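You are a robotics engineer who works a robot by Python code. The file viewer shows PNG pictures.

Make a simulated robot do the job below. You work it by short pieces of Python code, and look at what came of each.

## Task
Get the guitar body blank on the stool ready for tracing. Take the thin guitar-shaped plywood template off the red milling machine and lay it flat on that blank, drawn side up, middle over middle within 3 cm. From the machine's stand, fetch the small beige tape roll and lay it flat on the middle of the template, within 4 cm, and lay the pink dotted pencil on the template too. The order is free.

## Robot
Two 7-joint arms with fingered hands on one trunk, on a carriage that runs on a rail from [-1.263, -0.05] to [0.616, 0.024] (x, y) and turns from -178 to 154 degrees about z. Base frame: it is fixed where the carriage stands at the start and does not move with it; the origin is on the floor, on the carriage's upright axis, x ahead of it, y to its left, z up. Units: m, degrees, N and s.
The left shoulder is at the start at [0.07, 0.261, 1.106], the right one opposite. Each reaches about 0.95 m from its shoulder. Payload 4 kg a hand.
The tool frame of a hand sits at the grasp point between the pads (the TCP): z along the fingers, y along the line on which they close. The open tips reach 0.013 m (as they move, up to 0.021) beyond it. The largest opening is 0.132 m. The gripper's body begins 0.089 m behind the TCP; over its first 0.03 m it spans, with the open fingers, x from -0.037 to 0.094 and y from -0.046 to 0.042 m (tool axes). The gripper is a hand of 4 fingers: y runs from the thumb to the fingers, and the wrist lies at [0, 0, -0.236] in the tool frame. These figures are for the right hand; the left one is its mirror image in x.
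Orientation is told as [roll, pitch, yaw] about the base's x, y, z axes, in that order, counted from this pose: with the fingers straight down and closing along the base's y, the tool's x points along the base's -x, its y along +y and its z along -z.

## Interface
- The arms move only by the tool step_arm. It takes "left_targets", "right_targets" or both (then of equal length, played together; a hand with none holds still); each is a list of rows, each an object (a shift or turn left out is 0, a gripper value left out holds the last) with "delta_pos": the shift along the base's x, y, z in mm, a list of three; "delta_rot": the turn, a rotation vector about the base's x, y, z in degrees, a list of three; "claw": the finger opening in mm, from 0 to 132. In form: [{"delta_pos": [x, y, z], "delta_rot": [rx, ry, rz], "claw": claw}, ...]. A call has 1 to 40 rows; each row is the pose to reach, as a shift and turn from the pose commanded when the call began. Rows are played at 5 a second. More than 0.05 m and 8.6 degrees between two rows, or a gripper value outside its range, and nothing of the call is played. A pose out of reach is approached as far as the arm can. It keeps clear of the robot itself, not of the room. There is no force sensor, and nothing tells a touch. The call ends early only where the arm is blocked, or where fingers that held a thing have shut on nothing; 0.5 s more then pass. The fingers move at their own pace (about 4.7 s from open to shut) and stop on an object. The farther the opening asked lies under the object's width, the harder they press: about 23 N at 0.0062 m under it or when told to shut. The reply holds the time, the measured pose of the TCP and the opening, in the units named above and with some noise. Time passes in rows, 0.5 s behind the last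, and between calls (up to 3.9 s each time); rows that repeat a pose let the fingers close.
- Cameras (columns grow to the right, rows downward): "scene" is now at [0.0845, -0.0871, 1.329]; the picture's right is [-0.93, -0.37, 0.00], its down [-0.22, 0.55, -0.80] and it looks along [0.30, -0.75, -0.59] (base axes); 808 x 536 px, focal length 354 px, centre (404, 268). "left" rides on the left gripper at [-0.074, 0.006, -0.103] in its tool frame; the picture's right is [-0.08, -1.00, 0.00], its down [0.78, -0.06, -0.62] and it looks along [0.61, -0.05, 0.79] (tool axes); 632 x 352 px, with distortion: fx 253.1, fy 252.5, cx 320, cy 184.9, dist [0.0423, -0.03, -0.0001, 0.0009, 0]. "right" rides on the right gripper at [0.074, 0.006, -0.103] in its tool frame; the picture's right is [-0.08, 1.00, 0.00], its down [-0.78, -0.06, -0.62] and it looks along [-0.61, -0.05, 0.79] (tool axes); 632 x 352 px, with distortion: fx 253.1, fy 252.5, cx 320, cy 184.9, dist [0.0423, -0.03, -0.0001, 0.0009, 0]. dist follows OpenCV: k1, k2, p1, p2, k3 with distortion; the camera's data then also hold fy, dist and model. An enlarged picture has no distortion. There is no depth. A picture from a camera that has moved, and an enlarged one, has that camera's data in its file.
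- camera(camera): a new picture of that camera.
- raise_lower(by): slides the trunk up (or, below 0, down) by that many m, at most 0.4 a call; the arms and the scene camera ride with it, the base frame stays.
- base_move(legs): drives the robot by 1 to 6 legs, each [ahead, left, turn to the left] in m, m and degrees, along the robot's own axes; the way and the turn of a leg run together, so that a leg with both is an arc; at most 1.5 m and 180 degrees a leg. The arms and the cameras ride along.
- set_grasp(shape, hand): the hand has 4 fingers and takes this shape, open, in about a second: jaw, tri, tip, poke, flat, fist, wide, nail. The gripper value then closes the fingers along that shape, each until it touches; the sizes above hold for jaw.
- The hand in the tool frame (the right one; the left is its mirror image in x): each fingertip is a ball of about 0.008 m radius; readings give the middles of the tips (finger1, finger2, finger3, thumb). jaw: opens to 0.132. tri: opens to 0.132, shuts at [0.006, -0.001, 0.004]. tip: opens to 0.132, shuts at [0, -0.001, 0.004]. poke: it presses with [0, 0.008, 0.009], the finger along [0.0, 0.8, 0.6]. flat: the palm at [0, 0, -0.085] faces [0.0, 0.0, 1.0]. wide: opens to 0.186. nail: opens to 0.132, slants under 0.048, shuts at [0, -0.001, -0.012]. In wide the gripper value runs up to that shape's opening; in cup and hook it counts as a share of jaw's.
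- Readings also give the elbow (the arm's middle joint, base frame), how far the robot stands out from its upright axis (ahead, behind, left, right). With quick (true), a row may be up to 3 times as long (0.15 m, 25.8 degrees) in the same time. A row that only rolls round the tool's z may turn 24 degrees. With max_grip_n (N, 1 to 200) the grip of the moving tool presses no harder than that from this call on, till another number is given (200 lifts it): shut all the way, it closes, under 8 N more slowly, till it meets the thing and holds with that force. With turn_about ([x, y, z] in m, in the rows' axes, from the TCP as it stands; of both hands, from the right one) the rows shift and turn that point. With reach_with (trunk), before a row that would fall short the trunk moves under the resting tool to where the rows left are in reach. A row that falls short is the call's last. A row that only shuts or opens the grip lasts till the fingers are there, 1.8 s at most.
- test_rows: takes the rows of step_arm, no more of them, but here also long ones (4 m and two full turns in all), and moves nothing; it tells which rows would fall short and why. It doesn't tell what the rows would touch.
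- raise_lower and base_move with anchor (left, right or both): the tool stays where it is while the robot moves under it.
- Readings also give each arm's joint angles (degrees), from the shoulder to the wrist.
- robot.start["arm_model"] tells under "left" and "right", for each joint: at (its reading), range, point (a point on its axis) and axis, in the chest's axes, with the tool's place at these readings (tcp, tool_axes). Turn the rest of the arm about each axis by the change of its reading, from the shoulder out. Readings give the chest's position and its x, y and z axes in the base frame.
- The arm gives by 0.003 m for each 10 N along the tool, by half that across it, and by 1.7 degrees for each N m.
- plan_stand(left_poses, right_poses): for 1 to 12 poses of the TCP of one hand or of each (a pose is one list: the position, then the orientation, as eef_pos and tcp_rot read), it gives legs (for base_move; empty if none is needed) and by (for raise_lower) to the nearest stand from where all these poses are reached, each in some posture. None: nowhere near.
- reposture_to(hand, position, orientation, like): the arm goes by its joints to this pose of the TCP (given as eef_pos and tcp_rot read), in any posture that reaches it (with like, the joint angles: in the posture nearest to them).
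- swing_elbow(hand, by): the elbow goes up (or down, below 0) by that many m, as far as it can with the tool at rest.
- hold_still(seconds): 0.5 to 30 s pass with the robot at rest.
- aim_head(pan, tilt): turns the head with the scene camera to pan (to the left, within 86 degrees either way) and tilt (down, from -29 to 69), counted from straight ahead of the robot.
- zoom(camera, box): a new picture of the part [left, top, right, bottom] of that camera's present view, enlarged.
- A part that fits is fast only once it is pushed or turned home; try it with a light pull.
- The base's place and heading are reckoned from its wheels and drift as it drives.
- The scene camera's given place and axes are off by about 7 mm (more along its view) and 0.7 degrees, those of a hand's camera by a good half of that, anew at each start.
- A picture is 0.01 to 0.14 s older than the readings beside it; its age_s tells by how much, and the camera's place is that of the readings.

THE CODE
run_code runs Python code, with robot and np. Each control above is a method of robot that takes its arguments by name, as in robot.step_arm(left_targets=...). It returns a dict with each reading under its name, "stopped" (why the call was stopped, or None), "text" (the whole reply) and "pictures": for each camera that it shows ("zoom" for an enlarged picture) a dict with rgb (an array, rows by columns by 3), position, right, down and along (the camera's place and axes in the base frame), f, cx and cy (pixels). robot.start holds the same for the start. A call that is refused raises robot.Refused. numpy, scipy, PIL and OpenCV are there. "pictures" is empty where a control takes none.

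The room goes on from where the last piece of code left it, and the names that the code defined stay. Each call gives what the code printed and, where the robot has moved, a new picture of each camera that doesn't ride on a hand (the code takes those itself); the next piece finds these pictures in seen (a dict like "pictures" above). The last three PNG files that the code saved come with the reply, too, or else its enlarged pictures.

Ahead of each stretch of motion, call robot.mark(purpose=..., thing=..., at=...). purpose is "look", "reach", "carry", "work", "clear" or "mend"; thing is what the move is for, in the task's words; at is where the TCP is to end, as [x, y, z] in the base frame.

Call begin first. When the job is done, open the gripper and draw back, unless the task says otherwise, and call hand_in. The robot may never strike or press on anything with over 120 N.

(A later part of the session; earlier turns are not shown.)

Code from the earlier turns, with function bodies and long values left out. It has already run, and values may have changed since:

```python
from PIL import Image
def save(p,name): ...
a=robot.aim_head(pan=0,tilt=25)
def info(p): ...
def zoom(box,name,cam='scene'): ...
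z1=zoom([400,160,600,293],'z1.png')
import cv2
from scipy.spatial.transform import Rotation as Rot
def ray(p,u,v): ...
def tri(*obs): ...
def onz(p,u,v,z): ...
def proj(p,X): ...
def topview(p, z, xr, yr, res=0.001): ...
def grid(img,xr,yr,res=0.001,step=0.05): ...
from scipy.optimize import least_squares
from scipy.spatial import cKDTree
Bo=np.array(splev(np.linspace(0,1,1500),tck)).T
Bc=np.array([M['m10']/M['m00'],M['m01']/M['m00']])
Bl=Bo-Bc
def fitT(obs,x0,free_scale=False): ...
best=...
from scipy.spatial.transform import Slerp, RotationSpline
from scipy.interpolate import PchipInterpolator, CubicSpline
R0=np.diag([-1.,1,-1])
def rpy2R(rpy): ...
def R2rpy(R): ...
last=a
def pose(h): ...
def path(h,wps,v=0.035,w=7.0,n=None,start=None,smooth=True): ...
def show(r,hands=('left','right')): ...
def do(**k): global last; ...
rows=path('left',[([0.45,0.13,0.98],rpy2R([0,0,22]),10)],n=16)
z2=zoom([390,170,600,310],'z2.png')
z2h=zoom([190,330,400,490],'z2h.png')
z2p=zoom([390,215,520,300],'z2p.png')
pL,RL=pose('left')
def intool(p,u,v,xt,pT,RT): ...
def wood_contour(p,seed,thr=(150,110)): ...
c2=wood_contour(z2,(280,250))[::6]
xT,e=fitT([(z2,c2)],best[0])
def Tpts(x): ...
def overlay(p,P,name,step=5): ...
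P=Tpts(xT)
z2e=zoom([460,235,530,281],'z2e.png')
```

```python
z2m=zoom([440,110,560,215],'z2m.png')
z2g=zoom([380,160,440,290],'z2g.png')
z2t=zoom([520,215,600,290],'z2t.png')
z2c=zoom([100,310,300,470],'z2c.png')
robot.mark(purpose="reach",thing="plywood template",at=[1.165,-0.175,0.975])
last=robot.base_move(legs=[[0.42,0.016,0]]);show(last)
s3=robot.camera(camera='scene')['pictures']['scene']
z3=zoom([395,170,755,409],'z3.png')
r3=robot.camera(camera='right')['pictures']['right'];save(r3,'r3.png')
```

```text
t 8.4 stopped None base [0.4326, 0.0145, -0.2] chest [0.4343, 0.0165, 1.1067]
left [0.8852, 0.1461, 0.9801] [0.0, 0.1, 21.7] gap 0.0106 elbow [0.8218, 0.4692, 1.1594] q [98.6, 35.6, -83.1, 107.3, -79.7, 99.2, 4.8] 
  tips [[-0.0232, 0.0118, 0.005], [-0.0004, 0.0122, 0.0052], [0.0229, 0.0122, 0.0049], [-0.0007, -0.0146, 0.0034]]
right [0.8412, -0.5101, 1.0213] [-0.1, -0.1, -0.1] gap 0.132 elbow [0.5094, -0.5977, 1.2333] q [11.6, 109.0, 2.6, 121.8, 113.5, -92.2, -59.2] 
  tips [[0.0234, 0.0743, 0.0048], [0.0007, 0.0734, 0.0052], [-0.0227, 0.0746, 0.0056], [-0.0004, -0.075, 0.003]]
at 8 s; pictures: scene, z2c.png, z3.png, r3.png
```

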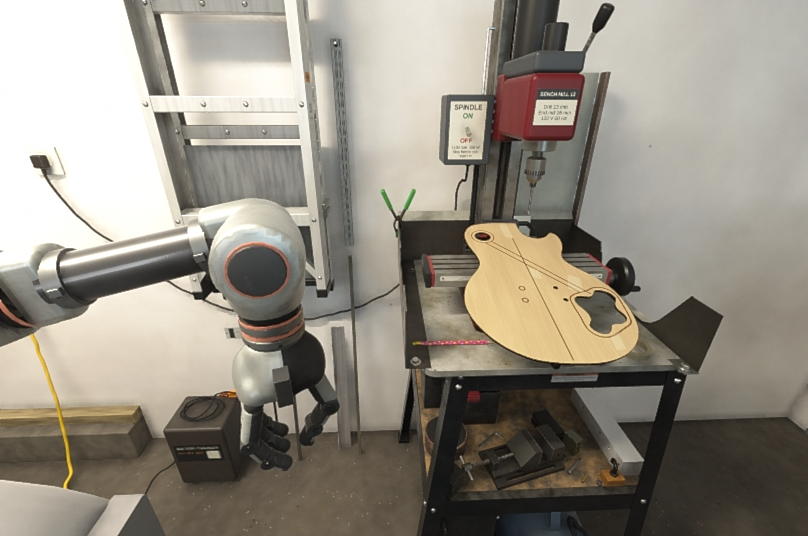

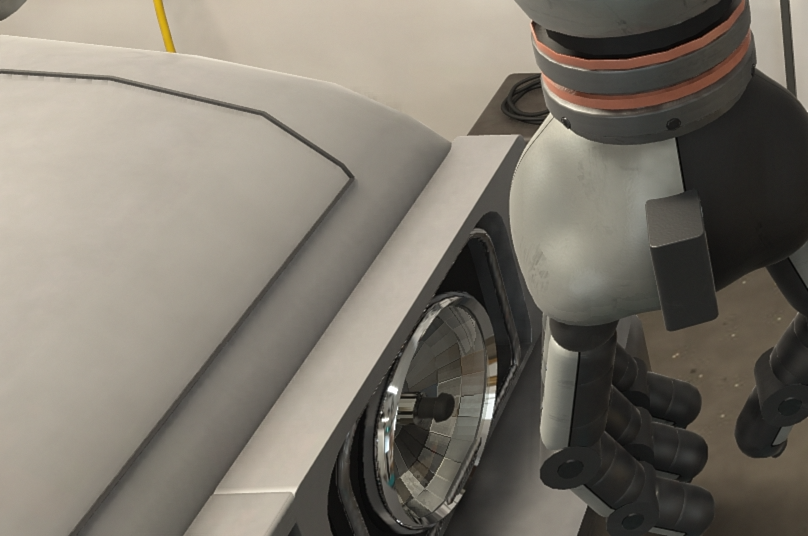

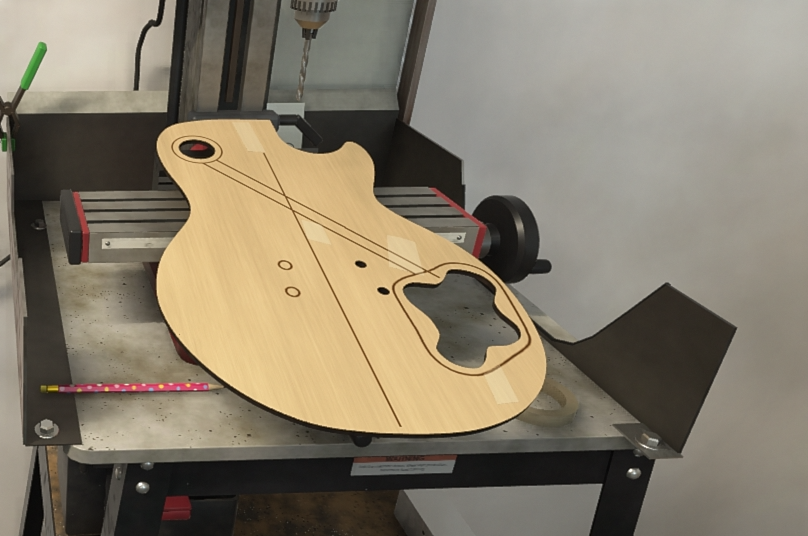

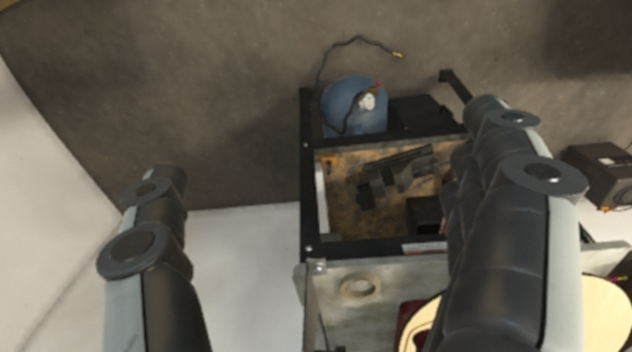

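```python
c3=wood_contour(z3,(230,300))[::6]
print(fitT([(z3,c3)],xT))
xT2,e=fitT([(z2,c2),(z3,c3)],np.r_[xT,1.0],True);print(xT2,e)
for n,o in {'circ1':[(z2,330,207),(z3,285,265)],'circ2':[(z2,333,230),(z3,292,292)],'hole2':[(z2,432,229),(z3,383,291)],'lineend':[(z2,422,336),(z3,400,426)],
 'handle':[(z2,403,380),(z3,362,437)],'drill':[(z1,331,70),(z3,300,101)],'eraser':[(z2p,92,293),(z3,41,389)],'penend':[(z2p,398,294),(z3,209,387)],
 'boltL':[(z2p,101,333),(z3,46,424)],'boltR':[(z2,719,384),(z3,650,437)],'guardL':[(z2p,60,361),(z3,24,444)],'guardRtop1':[(z2,739,217),(z3,669,283)],'guardRtop2':[(z2,786,247),(z3,737,327)],
 'tableL':[(z2,112,179),(z3,87,223)],'car':[(z2c,520,135),(s3,146,494)],'lowbolt':[(z2,717,439),(z3,633,473)]}.items(): print(n,*tri(*o))
r3a=zoom([280,230,480,352],'r3a.png','right');r3b=zoom([500,240,632,352],'r3b.png','right')
z3g=zoom([385,270,505,380],'z3g.png')
```

```text
(array([  1.2576,  -0.2619,   1.001 ,   2.7218, -12.6656,  -8.5293]), np.float64(0.9459351761516728))
[  1.2517  -0.2589   1.0037   2.6837 -12.6992  -8.482    0.9903] 1.0743632100714866
circ1 [ 1.2336 -0.2289  0.9996] [0.0005, 0.0005]
circ2 [ 1.1978 -0.2255  0.9916] [0.0004, 0.0004]
hole2 [ 1.1966 -0.3056  0.993 ] [0.0006, 0.0006]
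lineend [ 1.0562 -0.2668  0.9587] [0.0004, 0.0004]
handle [ 1.1213 -0.2755  0.8929] [0.0007, 0.0007]
drill [ 1.3325 -0.256   1.1274] [0.0001, 0.0001]
eraser [ 1.2036 -0.003   0.8818] [0.0007, 0.0007]
penend [ 1.2098 -0.1647  0.8789] [0.0012, 0.0012]
boltL [ 1.1514 -0.0068  0.8829] [0.0001, 0.0001]
boltR [ 1.1299 -0.5309  0.8854] [0.0006, 0.0006]
guardL [1.1326 0.0133 0.8763] [0.0004, 0.0004]
guardRtop1 [ 1.1853 -0.5465  1.0071] [0.0008, 0.0008]
guardRtop2 [ 1.1185 -0.5517  1.0053] [0.0005, 0.0005]
tableL [ 1.3418 -0.0526  0.9915] [0.0018, 0.0018]
car [1.0187 0.5137 0.6678] [0.0015, 0.0015]
lowbolt [ 1.1525 -0.552   0.8239] [0.0006, 0.0006]
at 8 s; pictures: r3a.png, r3b.png, z3g.png
```

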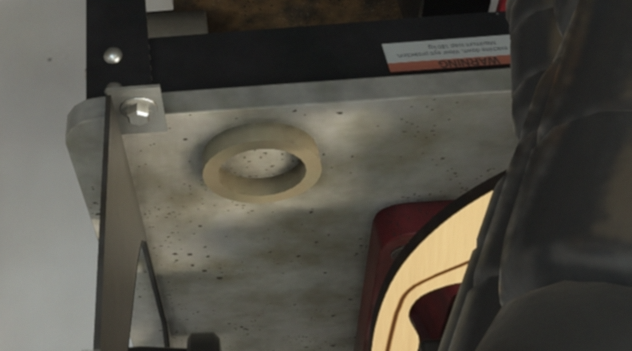

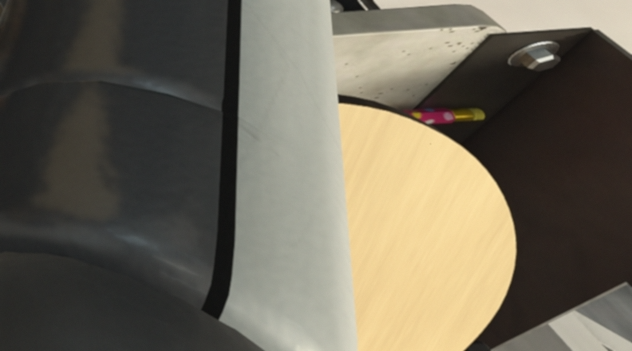

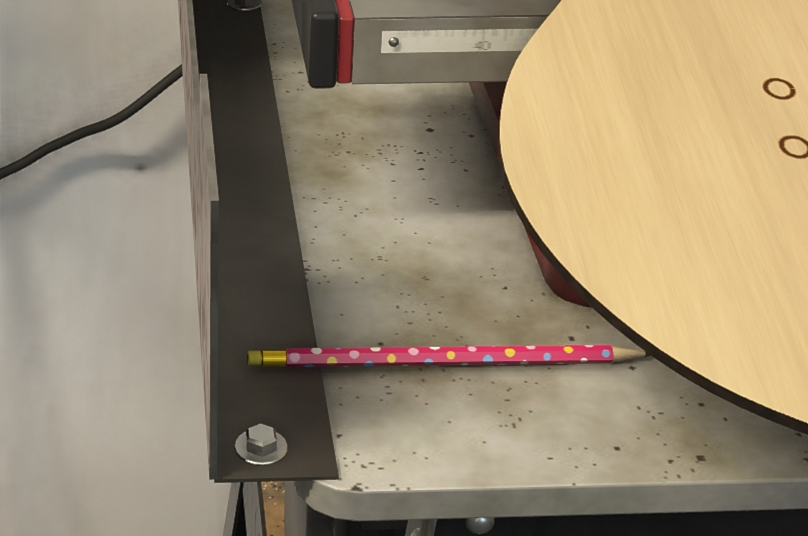

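```python
def onplane(p,u,v,P0,n):
    o,d=ray(p,u,v);n=np.array(n,float);return o+d*((np.array(P0)-o)@n)/(d@n)
print('guard',tri((r3b,592,29),(z3g,214,480)),[onplane(r3b,u,v,[0,.0133,0],[0,1,0]) for u,v in [(592,29),(631,54)]])
print('boltL',tri((r3b,537,61),(z3g,261,433),(z2p,101,333)),'eraser',tri((r3b,484,115),(z3g,248,358),(z2p,92,293)),'boltR',tri((r3a,139,113),(z3,650,437),(z2,719,384)))
xT3,_=fitT([(z3,c3)],xT)
# template frame: a along centre line
Rf=Rot.from_euler('xyz',xT3[3:6],degrees=True).as_matrix();nT=Rf[:,2];cT=xT3[:3].copy()
A1=onplane(z3,400,426,cT,nT);A2=onplane(z3,264,153,cT,nT);ax=(A2-A1)/np.linalg.norm(A2-A1)
RT=np.c_[ax,np.cross(nT,ax),nT];al=Rf.T@ax;yawB=np.degrees(np.arctan2(al[1],al[0]));print('axis',ax,'blank yaw',yawB,RT.T@(A1-cT))
c_,s_=np.cos(np.radians(yawB)),np.sin(np.radians(yawB));OL=Bl@np.array([[c_,-s_],[s_,c_]])  # outline in (a,b)
def planeview(p,c,R,xr,yr,res=0.001):
    q=dict(p);q['position']=R.T@(p['position']-c)
    for k in ('right','down','along'): q[k]=R.T@p[k]
    return topview(q,0,xr,yr,res)
xr=(-0.25,0.3);yr=(-0.25,0.25)
pv=planeview(z3,cT,RT,xr,yr)
im=pv.astype(int);m=((im[...,0]>130)&(im[...,0]-im[...,2]>40)&(im[...,1]>100)).astype(np.uint8);m=cv2.morphologyEx(m,cv2.MORPH_CLOSE,np.ones((7,7),np.uint8))
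n,lab=cv2.connectedComponents(m);m=lab==lab[300,230];ii,jj=np.nonzero(m);com=np.array([xr[1]-ii.mean()*.001,yr[1]-jj.mean()*.001]);print('com',com,'area',m.sum()*1e-6)
def edge_dist(ang):
    d=-np.array([np.cos(np.radians(ang)),np.sin(np.radians(ang))]);q=OL-com;lat=q@np.array([-d[1],d[0]]);al=q@d;i=np.argmin(np.abs(lat)+(al<0));t=OL[i+8]-OL[i-8];return al[i],np.degrees(np.arctan2(-t[0],t[1]))
for ang in (0,-20,-30,-35,-40,-45,-50): print(ang,edge_dist(ang))
g=grid(pv,xr,yr);ang=-36;d=np.array([np.cos(np.radians(ang)),np.sin(np.radians(ang))]);G=com-d*(edge_dist(ang)[0]-0.07)
for q in (com,G,G+0.023*np.array([-d[1],d[0]]),G-0.023*np.array([-d[1],d[0]])): cv2.circle(g,(int((yr[1]-q[1])*1000),int((xr[1]-q[0])*1000)),8,(255,0,0),1)
Image.fromarray(g).save('tv.png');print(G,cT+RT@np.r_[G,0])
# handwheel rim
for x in (1.16,1.17,1.18): print([onplane(z2e,u,v,[x,0,0],[1,0,0]) for u,v in [(178,280),(320,360),(458,305)]])
```

```text
guard (array([1.1317, 0.012 , 0.8757]), [0.0001, 0.0001]) [array([1.1325, 0.0133, 0.875 ]), array([1.1305, 0.0133, 0.8924])]
boltL (array([ 1.1523, -0.0071,  0.8817]), [0.0013, 0.0008, 0.0007]) eraser (array([ 1.2035, -0.0028,  0.8819]), [0.0, 0.0006, 0.0006]) boltR (array([ 1.1326, -0.5336,  0.8826]), [0.002, 0.001, 0.0016])
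axis [0.9741 0.0301 0.224 ] blank yaw 10.047769982408743 [-0.2026 -0.0015  0.    ]
com [0.002  0.0082] area 0.10124599999999999
0 (np.float64(0.21120689497383244), np.float64(-5.587522861996849))
-20 (np.float64(0.20387179327428254), np.float64(-27.022052153432803))
-30 (np.float64(0.1985915857624681), np.float64(-40.49365697086696))
-35 (np.float64(0.1951975596636871), np.float64(-47.544029185687336))
-40 (np.float64(0.19085270017420744), np.float64(-55.03269535303777))
-45 (np.float64(0.18635445829673347), np.float64(-61.44420745843317))
-50 (np.float64(0.18143284652152006), np.float64(-67.7265822806145))
[-0.0986  0.0813] [ 1.1589 -0.1837  0.9795]
[array([ 1.16  , -0.2219,  0.9095]), array([ 1.16  , -0.2626,  0.8857]), array([ 1.16  , -0.2983,  0.9021])]
[array([ 1.17  , -0.2241,  0.9051]), array([ 1.17  , -0.2652,  0.8812]), array([ 1.17  , -0.3012,  0.8977])]
[array([ 1.18  , -0.2263,  0.9008]), array([ 1.18  , -0.2678,  0.8766]), array([ 1.18  , -0.3042,  0.8933])]
at 8 s; pictures: tv.png
```

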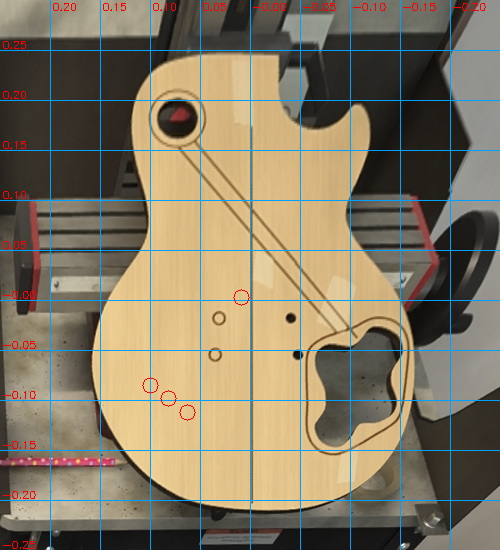

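```python
dW=RT@np.r_[d,0]            # approach direction in plate plane
Gw=cT+RT@np.r_[G,-0.003]
def handR(dW,n,pre):
    z=dW*np.cos(np.radians(pre))+n*np.sin(np.radians(pre));y=-(n*np.cos(np.radians(pre))-dW*np.sin(np.radians(pre)));return np.c_[np.cross(y,z),y,z]
RG=handR(dW,nT,10);pre=Gw-dW*0.11
print(R2rpy(RG),pre)
rows=path('left',[(pre,RG,45)])
print(len(rows),robot.test_rows(left_targets=rows)['text'])
print(robot.test_rows(left_targets=path('left',[(pre,RG,45),(Gw,RG,45),(Gw+[-.1,0,.08],RG,45)]))['text'])
# placing pose
dB=np.array([np.cos(np.radians(yawB+ang)),np.sin(np.radians(yawB+ang)),0]);RB=Rot.from_euler('z',yawB,degrees=True).as_matrix()
Pl=np.r_[Bc,0.819]+RB@np.r_[G,0]-dB*0.10;RP=handR(dB,np.array([0,0,1.]),15);print(Pl,R2rpy(RP),'wrist',Pl-RP[:,2]*.236)
print(robot.plan_stand(left_poses=[list(Pl)+list(R2rpy(RP))])['text'])
AM=robot.start['arm_model']
def fk(h,q):
    m=AM[h];R=np.eye(3);t=np.zeros(3);pts=[]
    for i in range(7):
        p=np.array(m['point'][i]);a=np.array(m['axis'][i]);a=a/np.linalg.norm(a);Ri=Rot.from_rotvec(a*np.radians(q[i]-m['at'][i])).as_matrix()
        pts.append(R@p+t);t=R@(p-Ri@p)+t;R=R@Ri
    return R@np.array(m['tcp'])+t,R@np.array(m['tool_axes']).T,np.array(pts)
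def ik(h,p,R,base,zc,q0):
    Rb=Rot.from_euler('z',base[2],degrees=True).as_matrix();o=np.array([base[0],base[1],zc]);pl=Rb.T@(p-o);Rl=Rb.T@R;rg=np.array(AM[h]['range'])
    def res(q):
        a,b,_=fk(h,q);return np.r_[(a-pl)*1000,Rot.from_matrix(b@Rl.T).as_rotvec(degrees=True)*3,(q-q0)*0.01]
    s=least_squares(res,np.clip(q0,rg[:,0]+1,rg[:,1]-1),bounds=(rg[:,0],rg[:,1]));return s.x.round(0),round(float(np.linalg.norm(s.fun[:6])),1),(Rb@fk(h,s.x)[2][3]+o).round(3)
qg,e,el=ik('left',Gw,RG,last['robot x, y, heading'],1.106,np.array(last['left_joint angles']));print(qg,e,el)
for bx in (-0.2,-0.3,-0.4):
    for hd in (-30,-45,-60): print(bx,hd,*ik('left',Pl,RP,[bx,bx*0.0394,hd],1.106,qg),'|',*ik('left',Pl+dB*.02,handR(dB,np.array([0,0,1.]),0),[bx,bx*0.0394,hd],1.106,qg)[:2])
```

```text
[-110.2867   -7.9097   56.5337] [ 1.0708 -0.1217  0.9571]
21 every row is in reach
left fingertips at the last pose, as now bent (base frame): [[1.091, -0.105, 0.951], [1.078, -0.124, 0.948], [1.066, -0.143, 0.945], [1.067, -0.121, 0.971]]
every row is in reach
left fingertips at the last pose, as now bent (base frame): [[1.079, -0.167, 1.05], [1.067, -0.186, 1.047], [1.054, -0.205, 1.044], [1.056, -0.183, 1.071]]
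[ 0.2877 -0.5083  0.819 ] [-105.        0.       64.0478] wrist [ 0.0827 -0.4085  0.7579]
legs: [[0.0, 0.0, 90.0]]
by: -0.1
[  48.   -4.  -57.   58. -110.  -22.  -44.] 0.0 [0.791 0.22  0.873]
-0.2 -30 [  49.  -23. -104.   32.  -48.  -79.  -57.] 6.3 [ 0.115 -0.089  0.882] | [ 44. -23. -81.  38. -54. -70. -72.] 0.0
-0.2 -45 [  26.  -15.  -39.   49. -107.  -64.  -69.] 0.0 [ 0.077 -0.078  0.797] | [ 23. -19. -32.  58. -95. -56. -87.] 0.0
-0.2 -60 [  17.   -5.  -28.   67. -106.  -65.  -76.] 0.0 [ 0.089 -0.076  0.76 ] | [ 16. -11. -22.  75. -91. -58. -95.] 0.0
-0.3 -30 [  56.  -23. -122.   20.  -30.  -70.  -44.] 5.6 [ 0.037 -0.101  0.906] | [ 48. -23. -64.  25. -68. -55. -66.] 0.0
-0.3 -45 [  33.   -9.  -37.   44. -104.  -59.  -63.] 0.0 [ 0.035 -0.084  0.812] | [ 31. -13. -29.  53. -89. -50. -84.] 0.0
-0.3 -60 [  21.    3.  -25.   65. -101.  -59.  -72.] 0.0 [ 0.048 -0.078  0.769] | [ 21.  -2. -19.  72. -83. -53. -93.] 0.0
-0.4 -30 [  60.  -22. -147.    9.   -8.  -55.  -34.] 21.2 [-0.042 -0.098  0.913] | [  65.  -23. -147.   12.    8.  -46.  -45.] 8.7
-0.4 -45 [  42.   -4.  -39.   31. -102.  -55.  -51.] 0.0 [-0.008 -0.102  0.849] | [ 40.  -6. -28.  41. -87. -44. -76.] 0.0
-0.4 -60 [ 27.  11. -24.  56. -97. -54. -64.] 0.0 [ 0.008 -0.087  0.792] | [ 28.   7. -19.  64. -76. -47. -89.] 0.0
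at 8 s; pictures: scene
```

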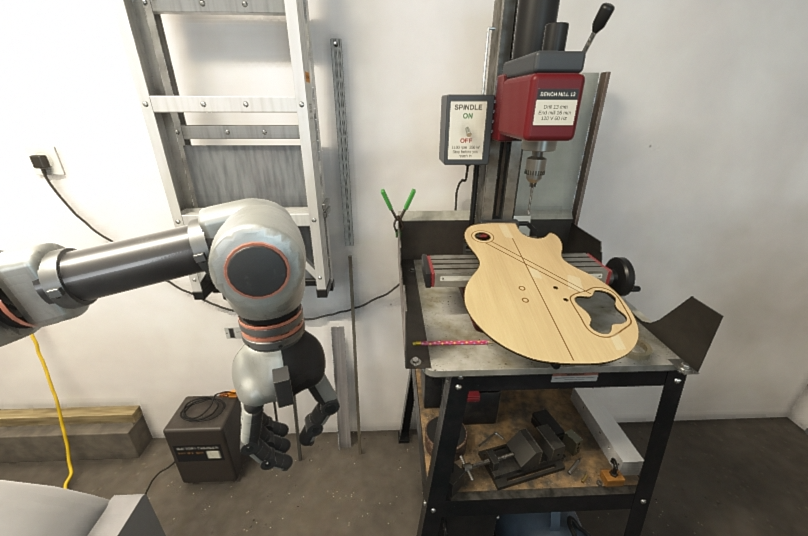

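```python
robot.mark(purpose="reach",thing="plywood template",at=[float(x) for x in Gw])
do(left_targets=rows)
l4=robot.camera(camera='left')['pictures']['left']
P=Tpts(xT3)
def ov(p,Ps,name,scale=2,step=4):
    im=cv2.resize(p['rgb'],None,fx=scale,fy=scale,interpolation=cv2.INTER_CUBIC)
    for P,col in zip(Ps,[(255,0,0),(0,255,0),(0,0,255)]):
        P=P[(P-p['position'])@p['along']>0.02]
        for u,v in proj(p,P)[::step]:
            if abs(u)<3000 and abs(v)<3000: cv2.circle(im,(int(round(u*scale)),int(round(v*scale))),1,col,-1)
    Image.fromarray(im).save(name)
ov(l4,[P,P-nT*0.006],'l4.png')
```

```text
t 13.0 stopped None base [0.4328, 0.0145, -0.2] chest [0.4339, 0.0167, 1.1069]
left [1.0697, -0.1222, 0.9562] [-110.4, -7.7, 56.5] gap 0.0437 elbow [0.6715, 0.2465, 0.776] q [22.5, -2.5, -33.3, 91.9, -163.0, 1.6, -14.2] 
  tips [[-0.0232, 0.0298, 0.0045], [-0.0003, 0.0301, 0.0047], [0.0218, 0.0304, 0.0051], [-0.0005, -0.0318, 0.0039]]
at 13 s; pictures: scene, l4.png
```

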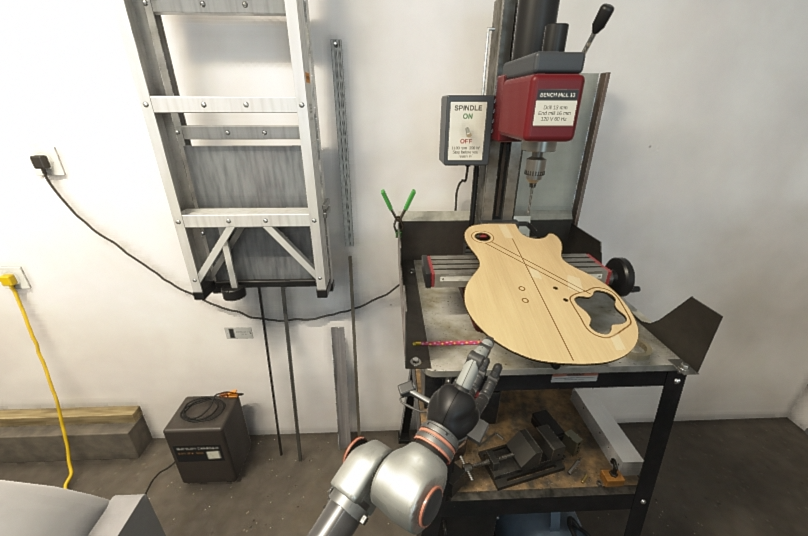

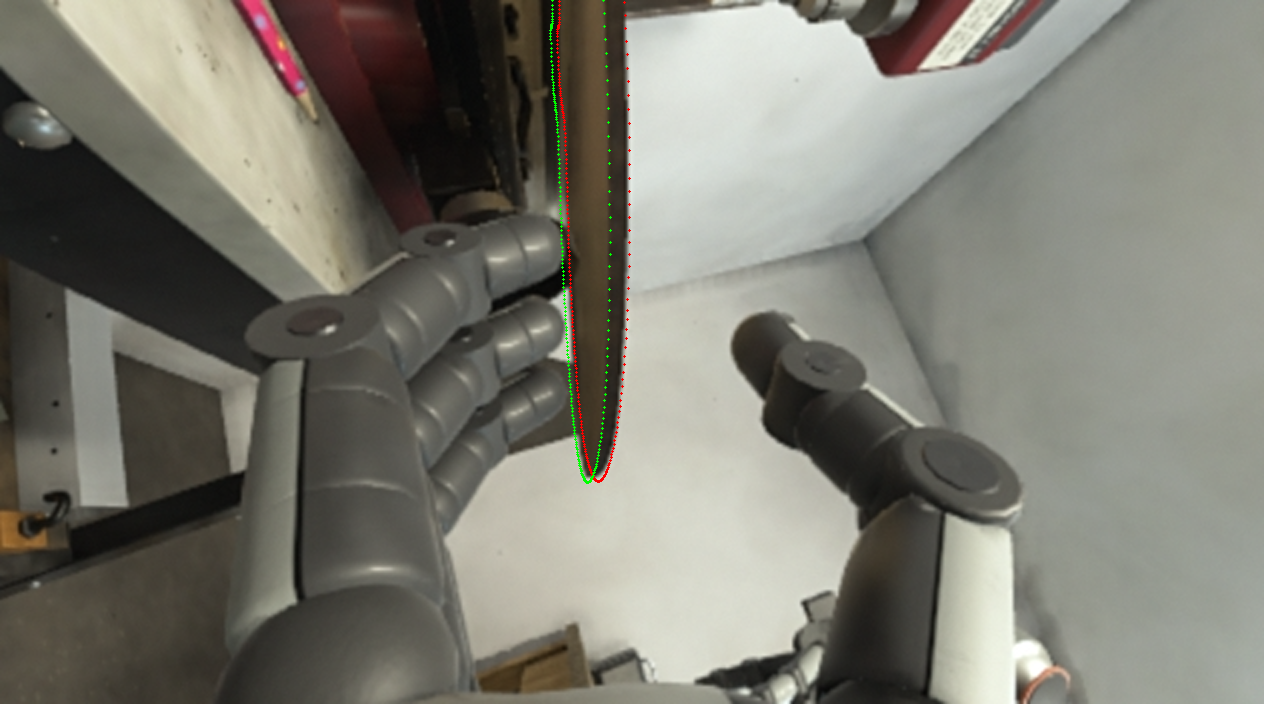

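```python
z4=zoom([380,310,560,470],'z4.png')
pL,RL=pose('left');s4=seen['scene']
for u,v in [(398,388),(400,401),(410,380),(490,424),(481,442)]: print(intool(s4,u,v,0,pL,RL[:,[1,0,2]])[[1,0,2]])
print('guard corner in grasp tool frame',[RG.T@(np.array([1.13,0.012,z])-Gw) for z in (0.875,0.95,1.0)])
print('stand front',[RG.T@(np.array([1.128,y,0.873])-Gw) for y in (-0.2,-0.15,-0.1,-0.05,0)])
rows=path('left',[(Gw,RG,28)],v=0.018)
print(len(rows),robot.test_rows(left_targets=rows)['text'])
```

```text
[-0.0951  0.     -0.125 ]
[-0.08    0.     -0.1412]
[-0.0859  0.     -0.1031]
[ 0.0547  0.     -0.099 ]
[ 0.0544  0.     -0.1291]
guard corner in grasp tool frame [array([-0.1315,  0.0674, -0.1662]), array([-0.1418, -0.0023, -0.1404]), array([-0.1487, -0.0488, -0.1233])]
stand front [array([ 0.045 ,  0.0862, -0.0503]), array([ 0.0037,  0.082 , -0.0782]), array([-0.0376,  0.0779, -0.106 ]), array([-0.0789,  0.0737, -0.1339]), array([-0.1202,  0.0695, -0.1617])]
9 every row is in reach
left fingertips at the last pose, as now bent (base frame): [[1.187, -0.168, 0.955], [1.175, -0.187, 0.951], [1.162, -0.206, 0.948], [1.151, -0.181, 1.009]]
at 13 s; pictures: scene, z4.png
```

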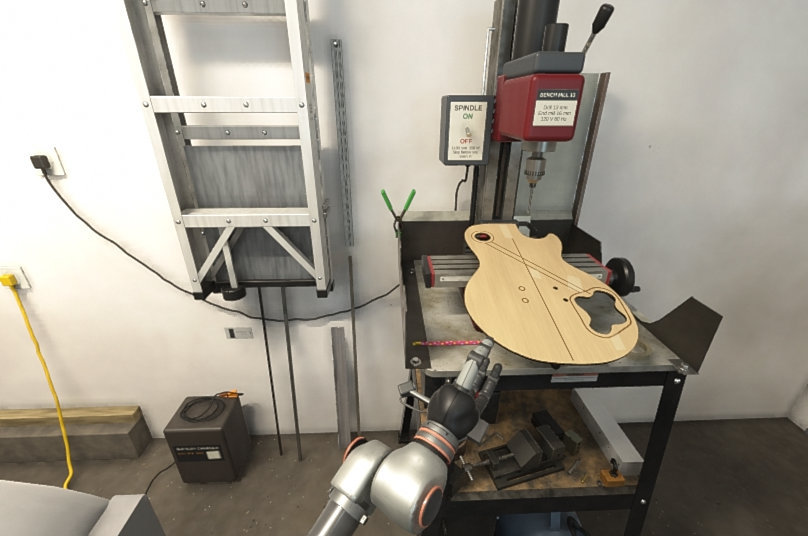

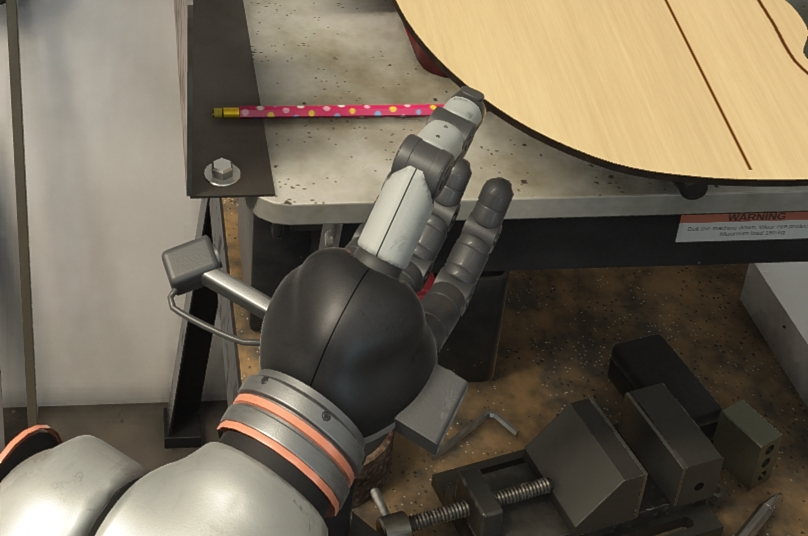

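```python
rows=path('left',[(Gw-nT*0.001,RG,22)],v=0.018)
for i,r in enumerate(rows): r['claw']=max(22,44-4*(i+1))
rows+= [dict(rows[-1],claw=0)]
do(left_targets=rows)
l5=robot.camera(camera='left')['pictures']['left'];ov(l5,[P,P-nT*0.006],'l5.png')
z5=zoom([395,170,755,409],'z5.png');ov(z5,[P],'z5.png',1)
```

```text
t 16.4 stopped None base [0.4328, 0.0145, -0.2] chest [0.4341, 0.0166, 1.107]
left [1.1609, -0.1811, 0.975] [-110.2, -7.8, 56.5] gap 0.0032 elbow [0.7673, 0.2025, 0.8513] q [41.7, -8.4, -41.2, 61.9, -138.6, -11.8, -29.8] 
  tips [[-0.0234, 0.0088, 0.0049], [0.0002, 0.0093, 0.0043], [0.0227, 0.0088, 0.0047], [-0.0001, -0.0099, 0.003]]
at 16 s; pictures: scene, l5.png, z5.png
```

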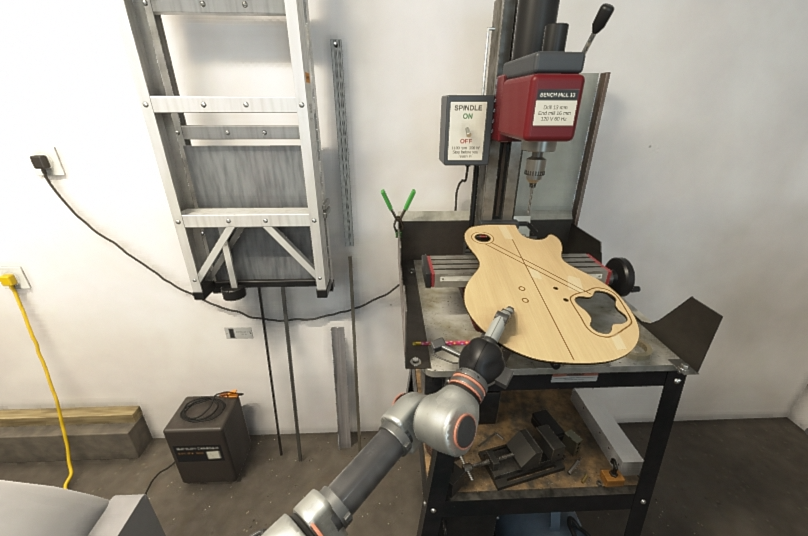

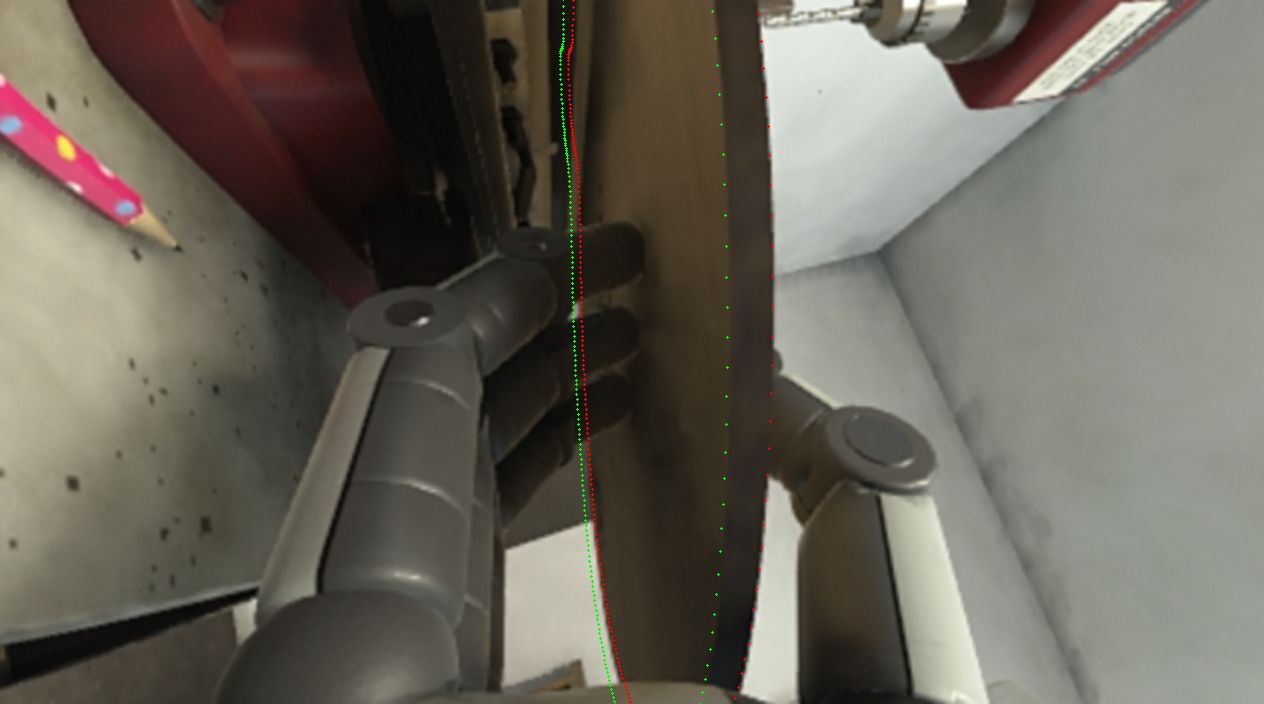

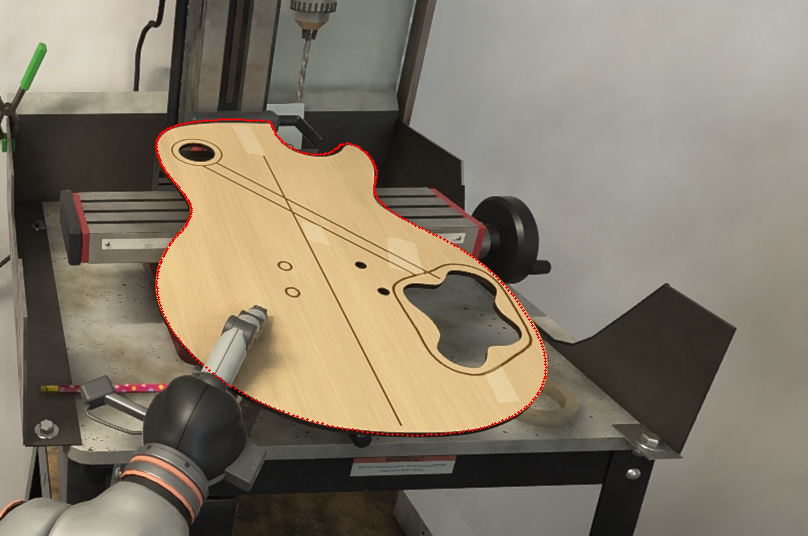

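```python
robot.mark(purpose="carry",thing="plywood template",at=[float(x) for x in Pl])
pL,RL=pose('left')
rows=path('left',[(pL+[-0.012,0,0.045],RL,None)],v=0.010)
do(left_targets=rows)
l6=robot.camera(camera='left')['pictures']['left']
z6=zoom([395,150,755,389],'z6.png')
c6=wood_contour(z6,(230,250))[::6]
def fitR(obs,x0,sc=1.0):
    def res(x):
        P=Tpts(np.r_[x,sc]);out=[]
        for p,pts in obs:
            Q=P[(P-p['position'])@p['along']>0.02];uv=proj(p,Q);d,i=cKDTree(uv).query(pts)
            t=uv[np.minimum(i+1,len(uv)-1)]-uv[np.maximum(i-1,0)];t/=np.linalg.norm(t,axis=1)[:,None]+1e-9
            e=np.array(pts)-uv[i];out+=list(e[:,0]*t[:,1]-e[:,1]*t[:,0])
        return np.array(out)
    x=np.array(x0,float)
    for fs in (8,3,1):
        r=least_squares(res,x,x_scale=[.01,.01,.01,1,1,1],loss='cauchy',f_scale=fs);x=r.x
    return x,np.median(np.abs(r.fun))
x6,e=fitR([(z6,c6)],xT3+[-0.012,0,0.035,0,3,0]);print(x6,e)
P6=Tpts(x6);n6=Rot.from_euler('xyz',x6[3:],degrees=True).as_matrix()[:,2]
pL,RL=pose('left');print('normal',n6,'in tool',RL.T@n6,'centre in tool',RL.T@(x6[:3]-pL))
ov(l6,[P6,P6-n6*0.006],'l6.png');ov(z6,[P6],'z6.png',1)
```

```text
t 18.3 stopped None base [0.4328, 0.0145, -0.2] chest [0.4343, 0.0165, 1.107]
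left [1.1468, -0.1821, 1.02] [-109.9, -8.0, 56.4] gap 0.0033 elbow [0.7515, 0.1837, 0.8404] q [38.6, -12.1, -33.9, 69.4, -137.5, -2.6, -38.7] 
  tips [[-0.0234, 0.0088, 0.0049], [0.0002, 0.0093, 0.0043], [0.0227, 0.0088, 0.0047], [-0.0001, -0.0099, 0.003]]
[ 1.2435 -0.2642  1.0319  6.2179 -4.6923 -9.2654] 0.5884413993864706
normal [-0.0977 -0.0938  0.9908] in tool [-0.007  -0.9499  0.3125] centre in tool [0.0131 0.0299 0.1232]
at 18 s; pictures: scene, l6.png, z6.png
```

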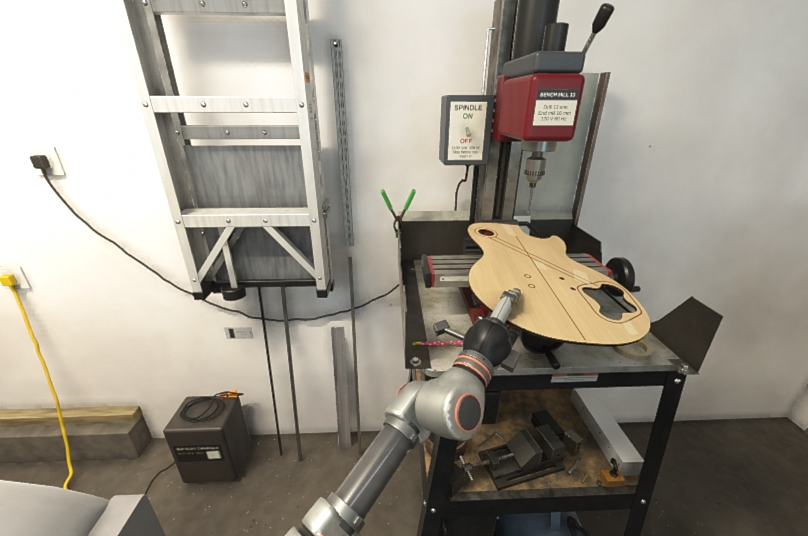

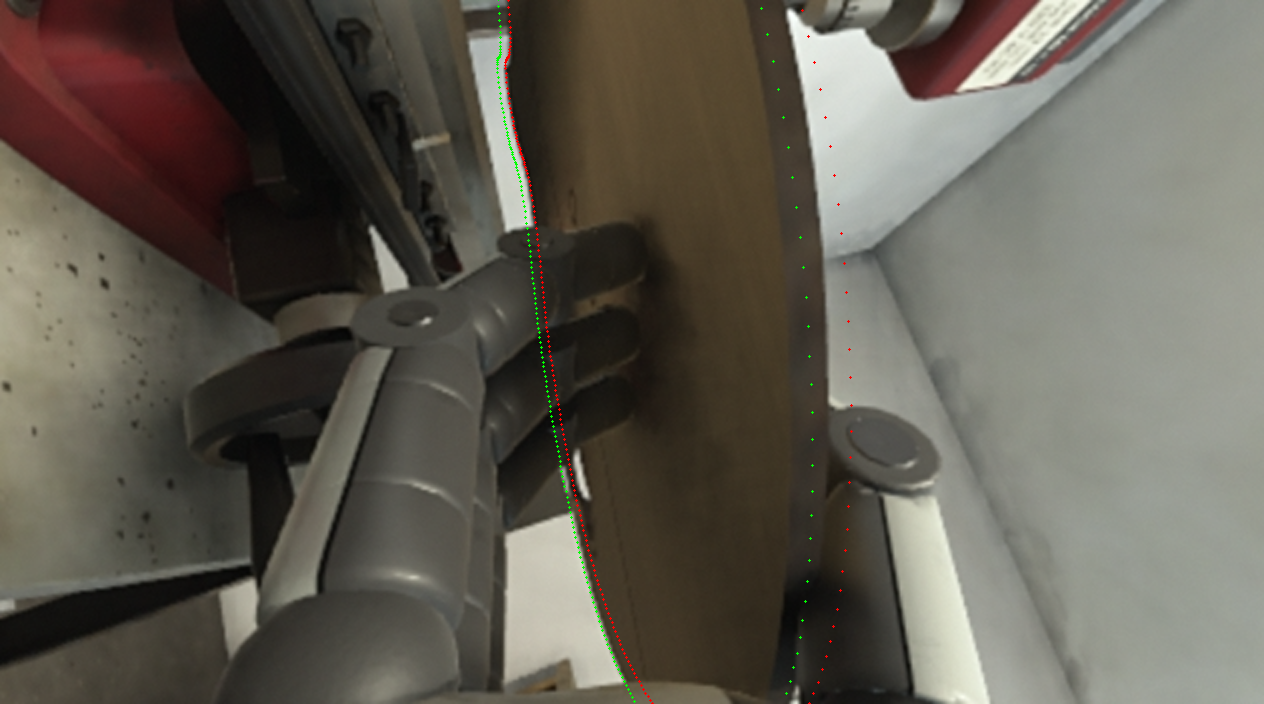

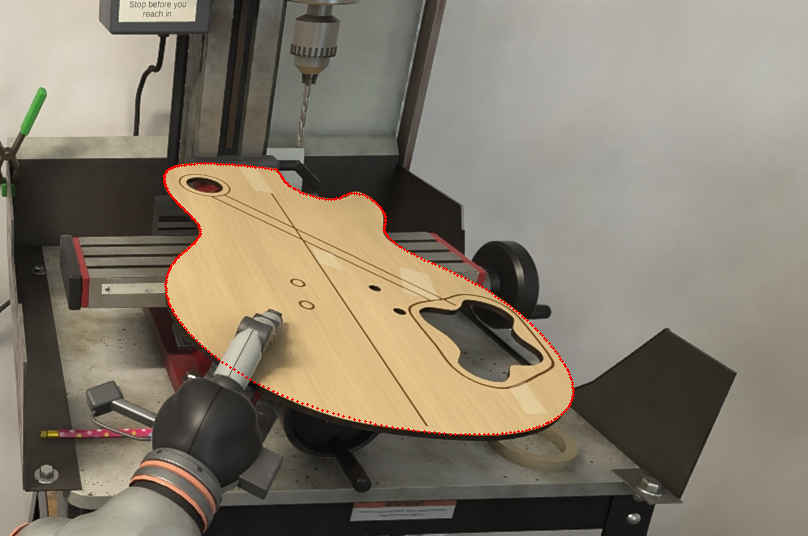

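```python
pL,RL=pose('left')
up=np.array([0,0,1.])
def dirv(a): return np.array([np.cos(np.radians(a)),np.sin(np.radians(a)),0])
Rc=handR(dirv(-30),up,18.5)
rows=path('left',[(pL+[-0.10,0.012,0.02],Rc,None)],v=0.018,w=2)
t=robot.test_rows(left_targets=rows)['text'];print(len(rows),t)
if t.startswith('every'):
    do(left_targets=rows)
    l7=robot.camera(camera='left')['pictures']['left'];save(l7,'l7.png')
    z7=zoom([395,150,755,389],'z7.png')
```

```text
8 every row is in reach
left fingertips at the last pose, as now bent (base frame): [[1.066, -0.154, 1.035], [1.055, -0.173, 1.035], [1.043, -0.193, 1.035], [1.048, -0.17, 1.052]]
t 21.8 stopped None base [0.4328, 0.0145, -0.2] chest [0.4342, 0.0166, 1.1068]
left [1.0495, -0.1705, 1.0424] [-108.7, -0.3, 60.2] gap 0.0033 elbow [0.7389, 0.2153, 0.8203] q [36.6, -5.3, -61.6, 89.2, -63.7, -36.7, -98.5] 
  tips [[-0.0234, 0.0088, 0.0049], [0.0002, 0.0093, 0.0043], [0.0227, 0.0088, 0.0047], [-0.0001, -0.0099, 0.003]]
at 22 s; pictures: scene, l7.png, z7.png
```

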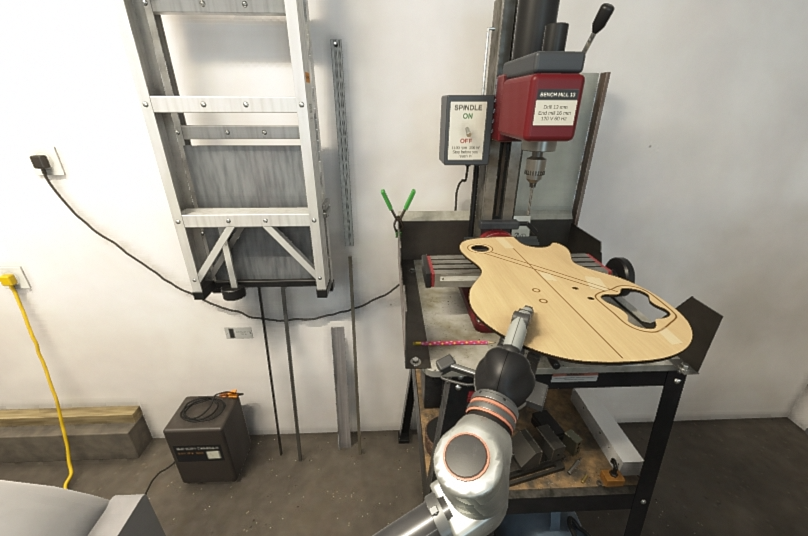

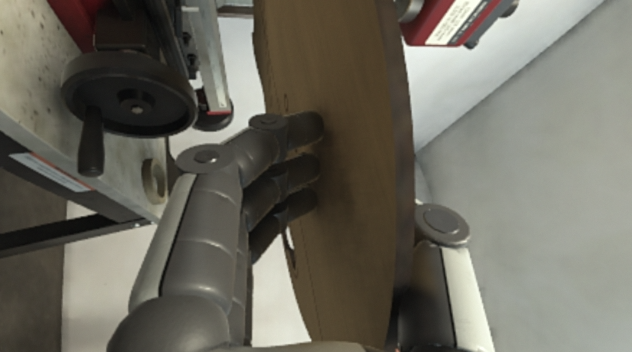

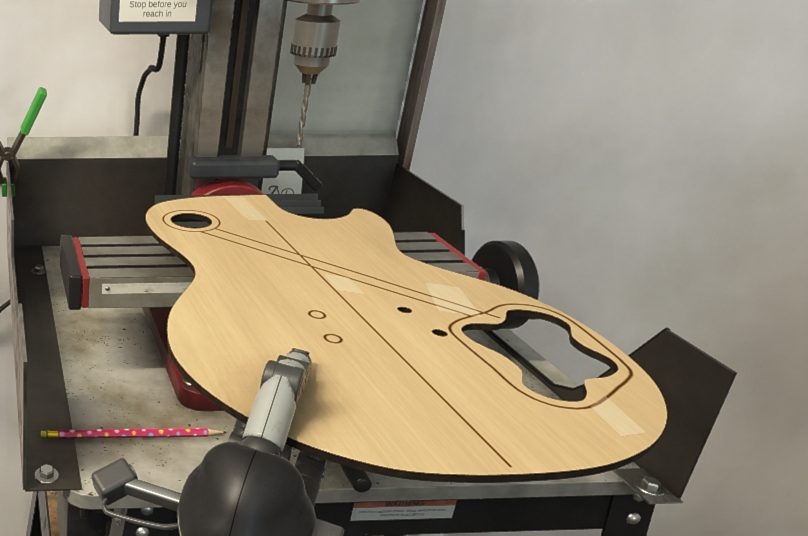

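```python
def leg_to(bx,hd):
    x,y,h=last['robot x, y, heading'];dv=np.array([bx-x,(bx-x)*0.0394]);t=np.radians(hd-h)
    a=np.radians(h)+t/2;k=1 if abs(t)<1e-6 else (t/2)/np.sin(t/2)
    return [float(k*(dv@[np.cos(a),np.sin(a)])),float(k*(dv@[-np.sin(a),np.cos(a)])),float(hd-h)]
lg=leg_to(-0.31,-20);print(lg)
last=robot.base_move(legs=[lg]);show(last);print(last['text'][:300])
l8=robot.camera(camera='left')['pictures']['left'];save(l8,'l8.png')
r8=robot.camera(camera='right')['pictures']['right'];save(r8,'r8.png')
```

```text
[-0.729782550063344, -0.15986950132497557, -19.8]
t 26.0 stopped None base [-0.3009, -0.0119, -19.4] chest [-0.3032, -0.0117, 1.106]
left [0.2154, -0.3918, 1.0416] [-108.7, -0.1, 40.9] gap 0.0033 elbow [0.0474, 0.0761, 0.8175] q [36.6, -5.3, -61.5, 89.1, -63.8, -36.6, -98.4] 
  tips [[-0.0234, 0.0088, 0.0049], [0.0002, 0.0093, 0.0043], [0.0227, 0.0088, 0.0047], [-0.0001, -0.0099, 0.003]]
right [-0.094, -0.6422, 1.0213] [0.0, 0.1, -19.4] gap 0.132 elbow [-0.4338, -0.6142, 1.2345] q [11.6, 108.9, 2.6, 121.8, 113.5, -92.3, -59.2] 
  tips [[0.0234, 0.0743, 0.0048], [0.0007, 0.0734, 0.0052], [-0.0227, 0.0746, 0.0056], [-0.0004, -0.075, 0.003]]
time: 26.0
left_eef_pos: [0.2154, -0.3918, 1.0416]
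left_tcp_rot: [-108.7, -0.1, 40.9]
left_finger_gap: 0.0033
left_shape: jaw
left_fingertips: [[-0.0234, 0.0088, 0.0049], [0.0002, 0.0093, 0.0043], [0.0227, 0.0088, 0.0047], [-0.0001, -0.0099, 0.003]]
left_joint angles: [36.6, -5.3, -61.5, 89.1, -63.8
at 26 s; pictures: scene, l8.png, r8.png
```

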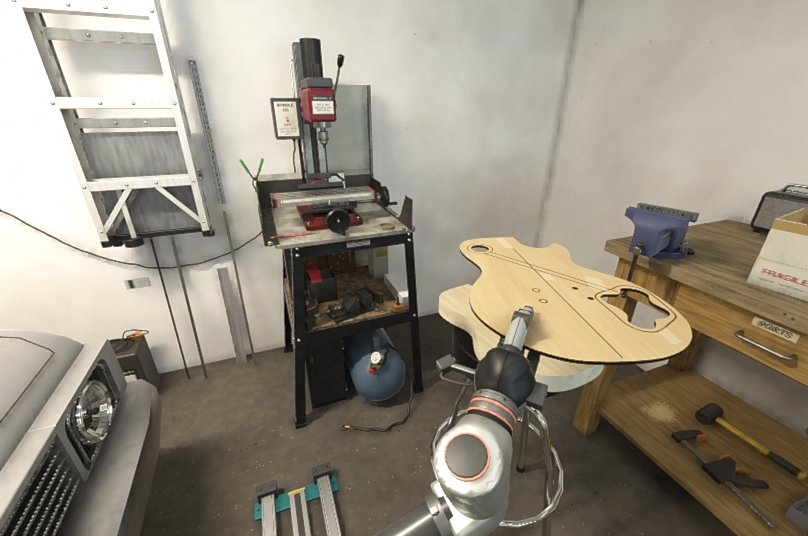

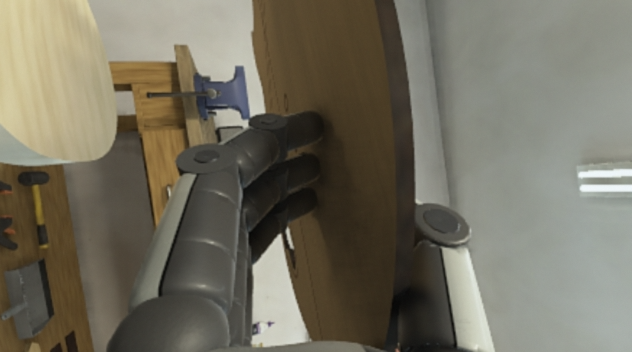

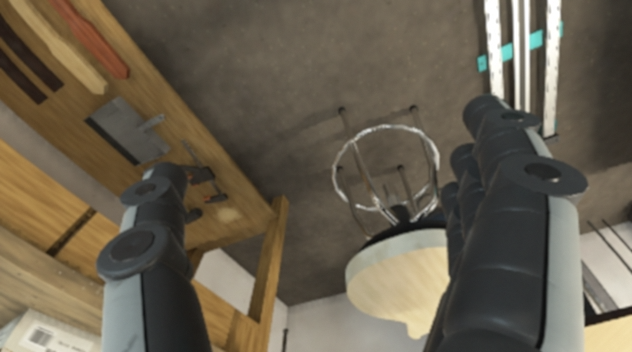

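```python
zB=0.816
PB=np.c_[Bo,np.full(len(Bo),zB)]
z8=zoom([420,210,720,409],'z8.png')
c8=wood_contour(z7,(230,300))[::6]
pL7=np.array([1.0495,-0.1705,1.0424]);RL7=rpy2R([-108.7,-0.3,60.2])
# in-hand fit with the plate's mid plane through the pinch
def fit_inhand(obs,x0,pT,RTool,pinch=np.array([0,-0.0005,0.004]),sc=1.0):
    pw=pT+RTool@pinch
    def res(x):
        P=Tpts(np.r_[x[:6],x[6]]);out=[];n=Rot.from_euler('xyz',x[3:6],degrees=True).as_matrix()[:,2]
        for p,pts in obs:
            uv=proj(p,P);d,i=cKDTree(uv).query(pts)
            t=uv[np.minimum(i+1,len(uv)-1)]-uv[np.maximum(i-1,0)];t/=np.linalg.norm(t,axis=1)[:,None]+1e-9
            e=np.array(pts)-uv[i];out+=list(e[:,0]*t[:,1]-e[:,1]*t[:,0])
        out.append(((x[:3]-pw)@n-0.003)*1000)
        return np.array(out)
    x=np.r_[x0[:6],sc]
    for fs in (20,8,3,1):
        r=least_squares(res,x,x_scale=[.01,.01,.01,1,1,1,.01],loss='cauchy',f_scale=fs);x=r.x
    return x,np.median(np.abs(r.fun))
x7,e=fit_inhand([(z7,c8)],[1.152,-0.245,1.05,0,-1,-4],pL7,RL7);print(x7,e)
R7=Rot.from_euler('xyz',x7[3:6],degrees=True).as_matrix()
Rin=RL7.T@R7;pin=RL7.T@(x7[:3]-pL7);print(Rin[:,2],np.degrees(np.arcsin(Rin[2,2])),pin)
pL,RL=pose('left');Pn=np.c_[Bl*x7[6],np.zeros(len(Bl))]@(RL@Rin).T+pL+RL@pin;nn=(RL@Rin)[:,2]
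ov(z8,[PB,Pn],'z8.png',1);ov(l8,[PB,Pn,Pn-nn*.006],'l8.png');ov(r8,[PB,Pn],'r8.png')
```

```text
[ 1.159  -0.2486  1.0481 -0.1618 -0.3907 -4.8382  1.0152] 0.6397798120368599
[-0.0049 -0.9495  0.3136] 18.277288124926304 [0.0133 0.0374 0.1286]
at 26 s; pictures: z8.png, l8.png, r8.png
```

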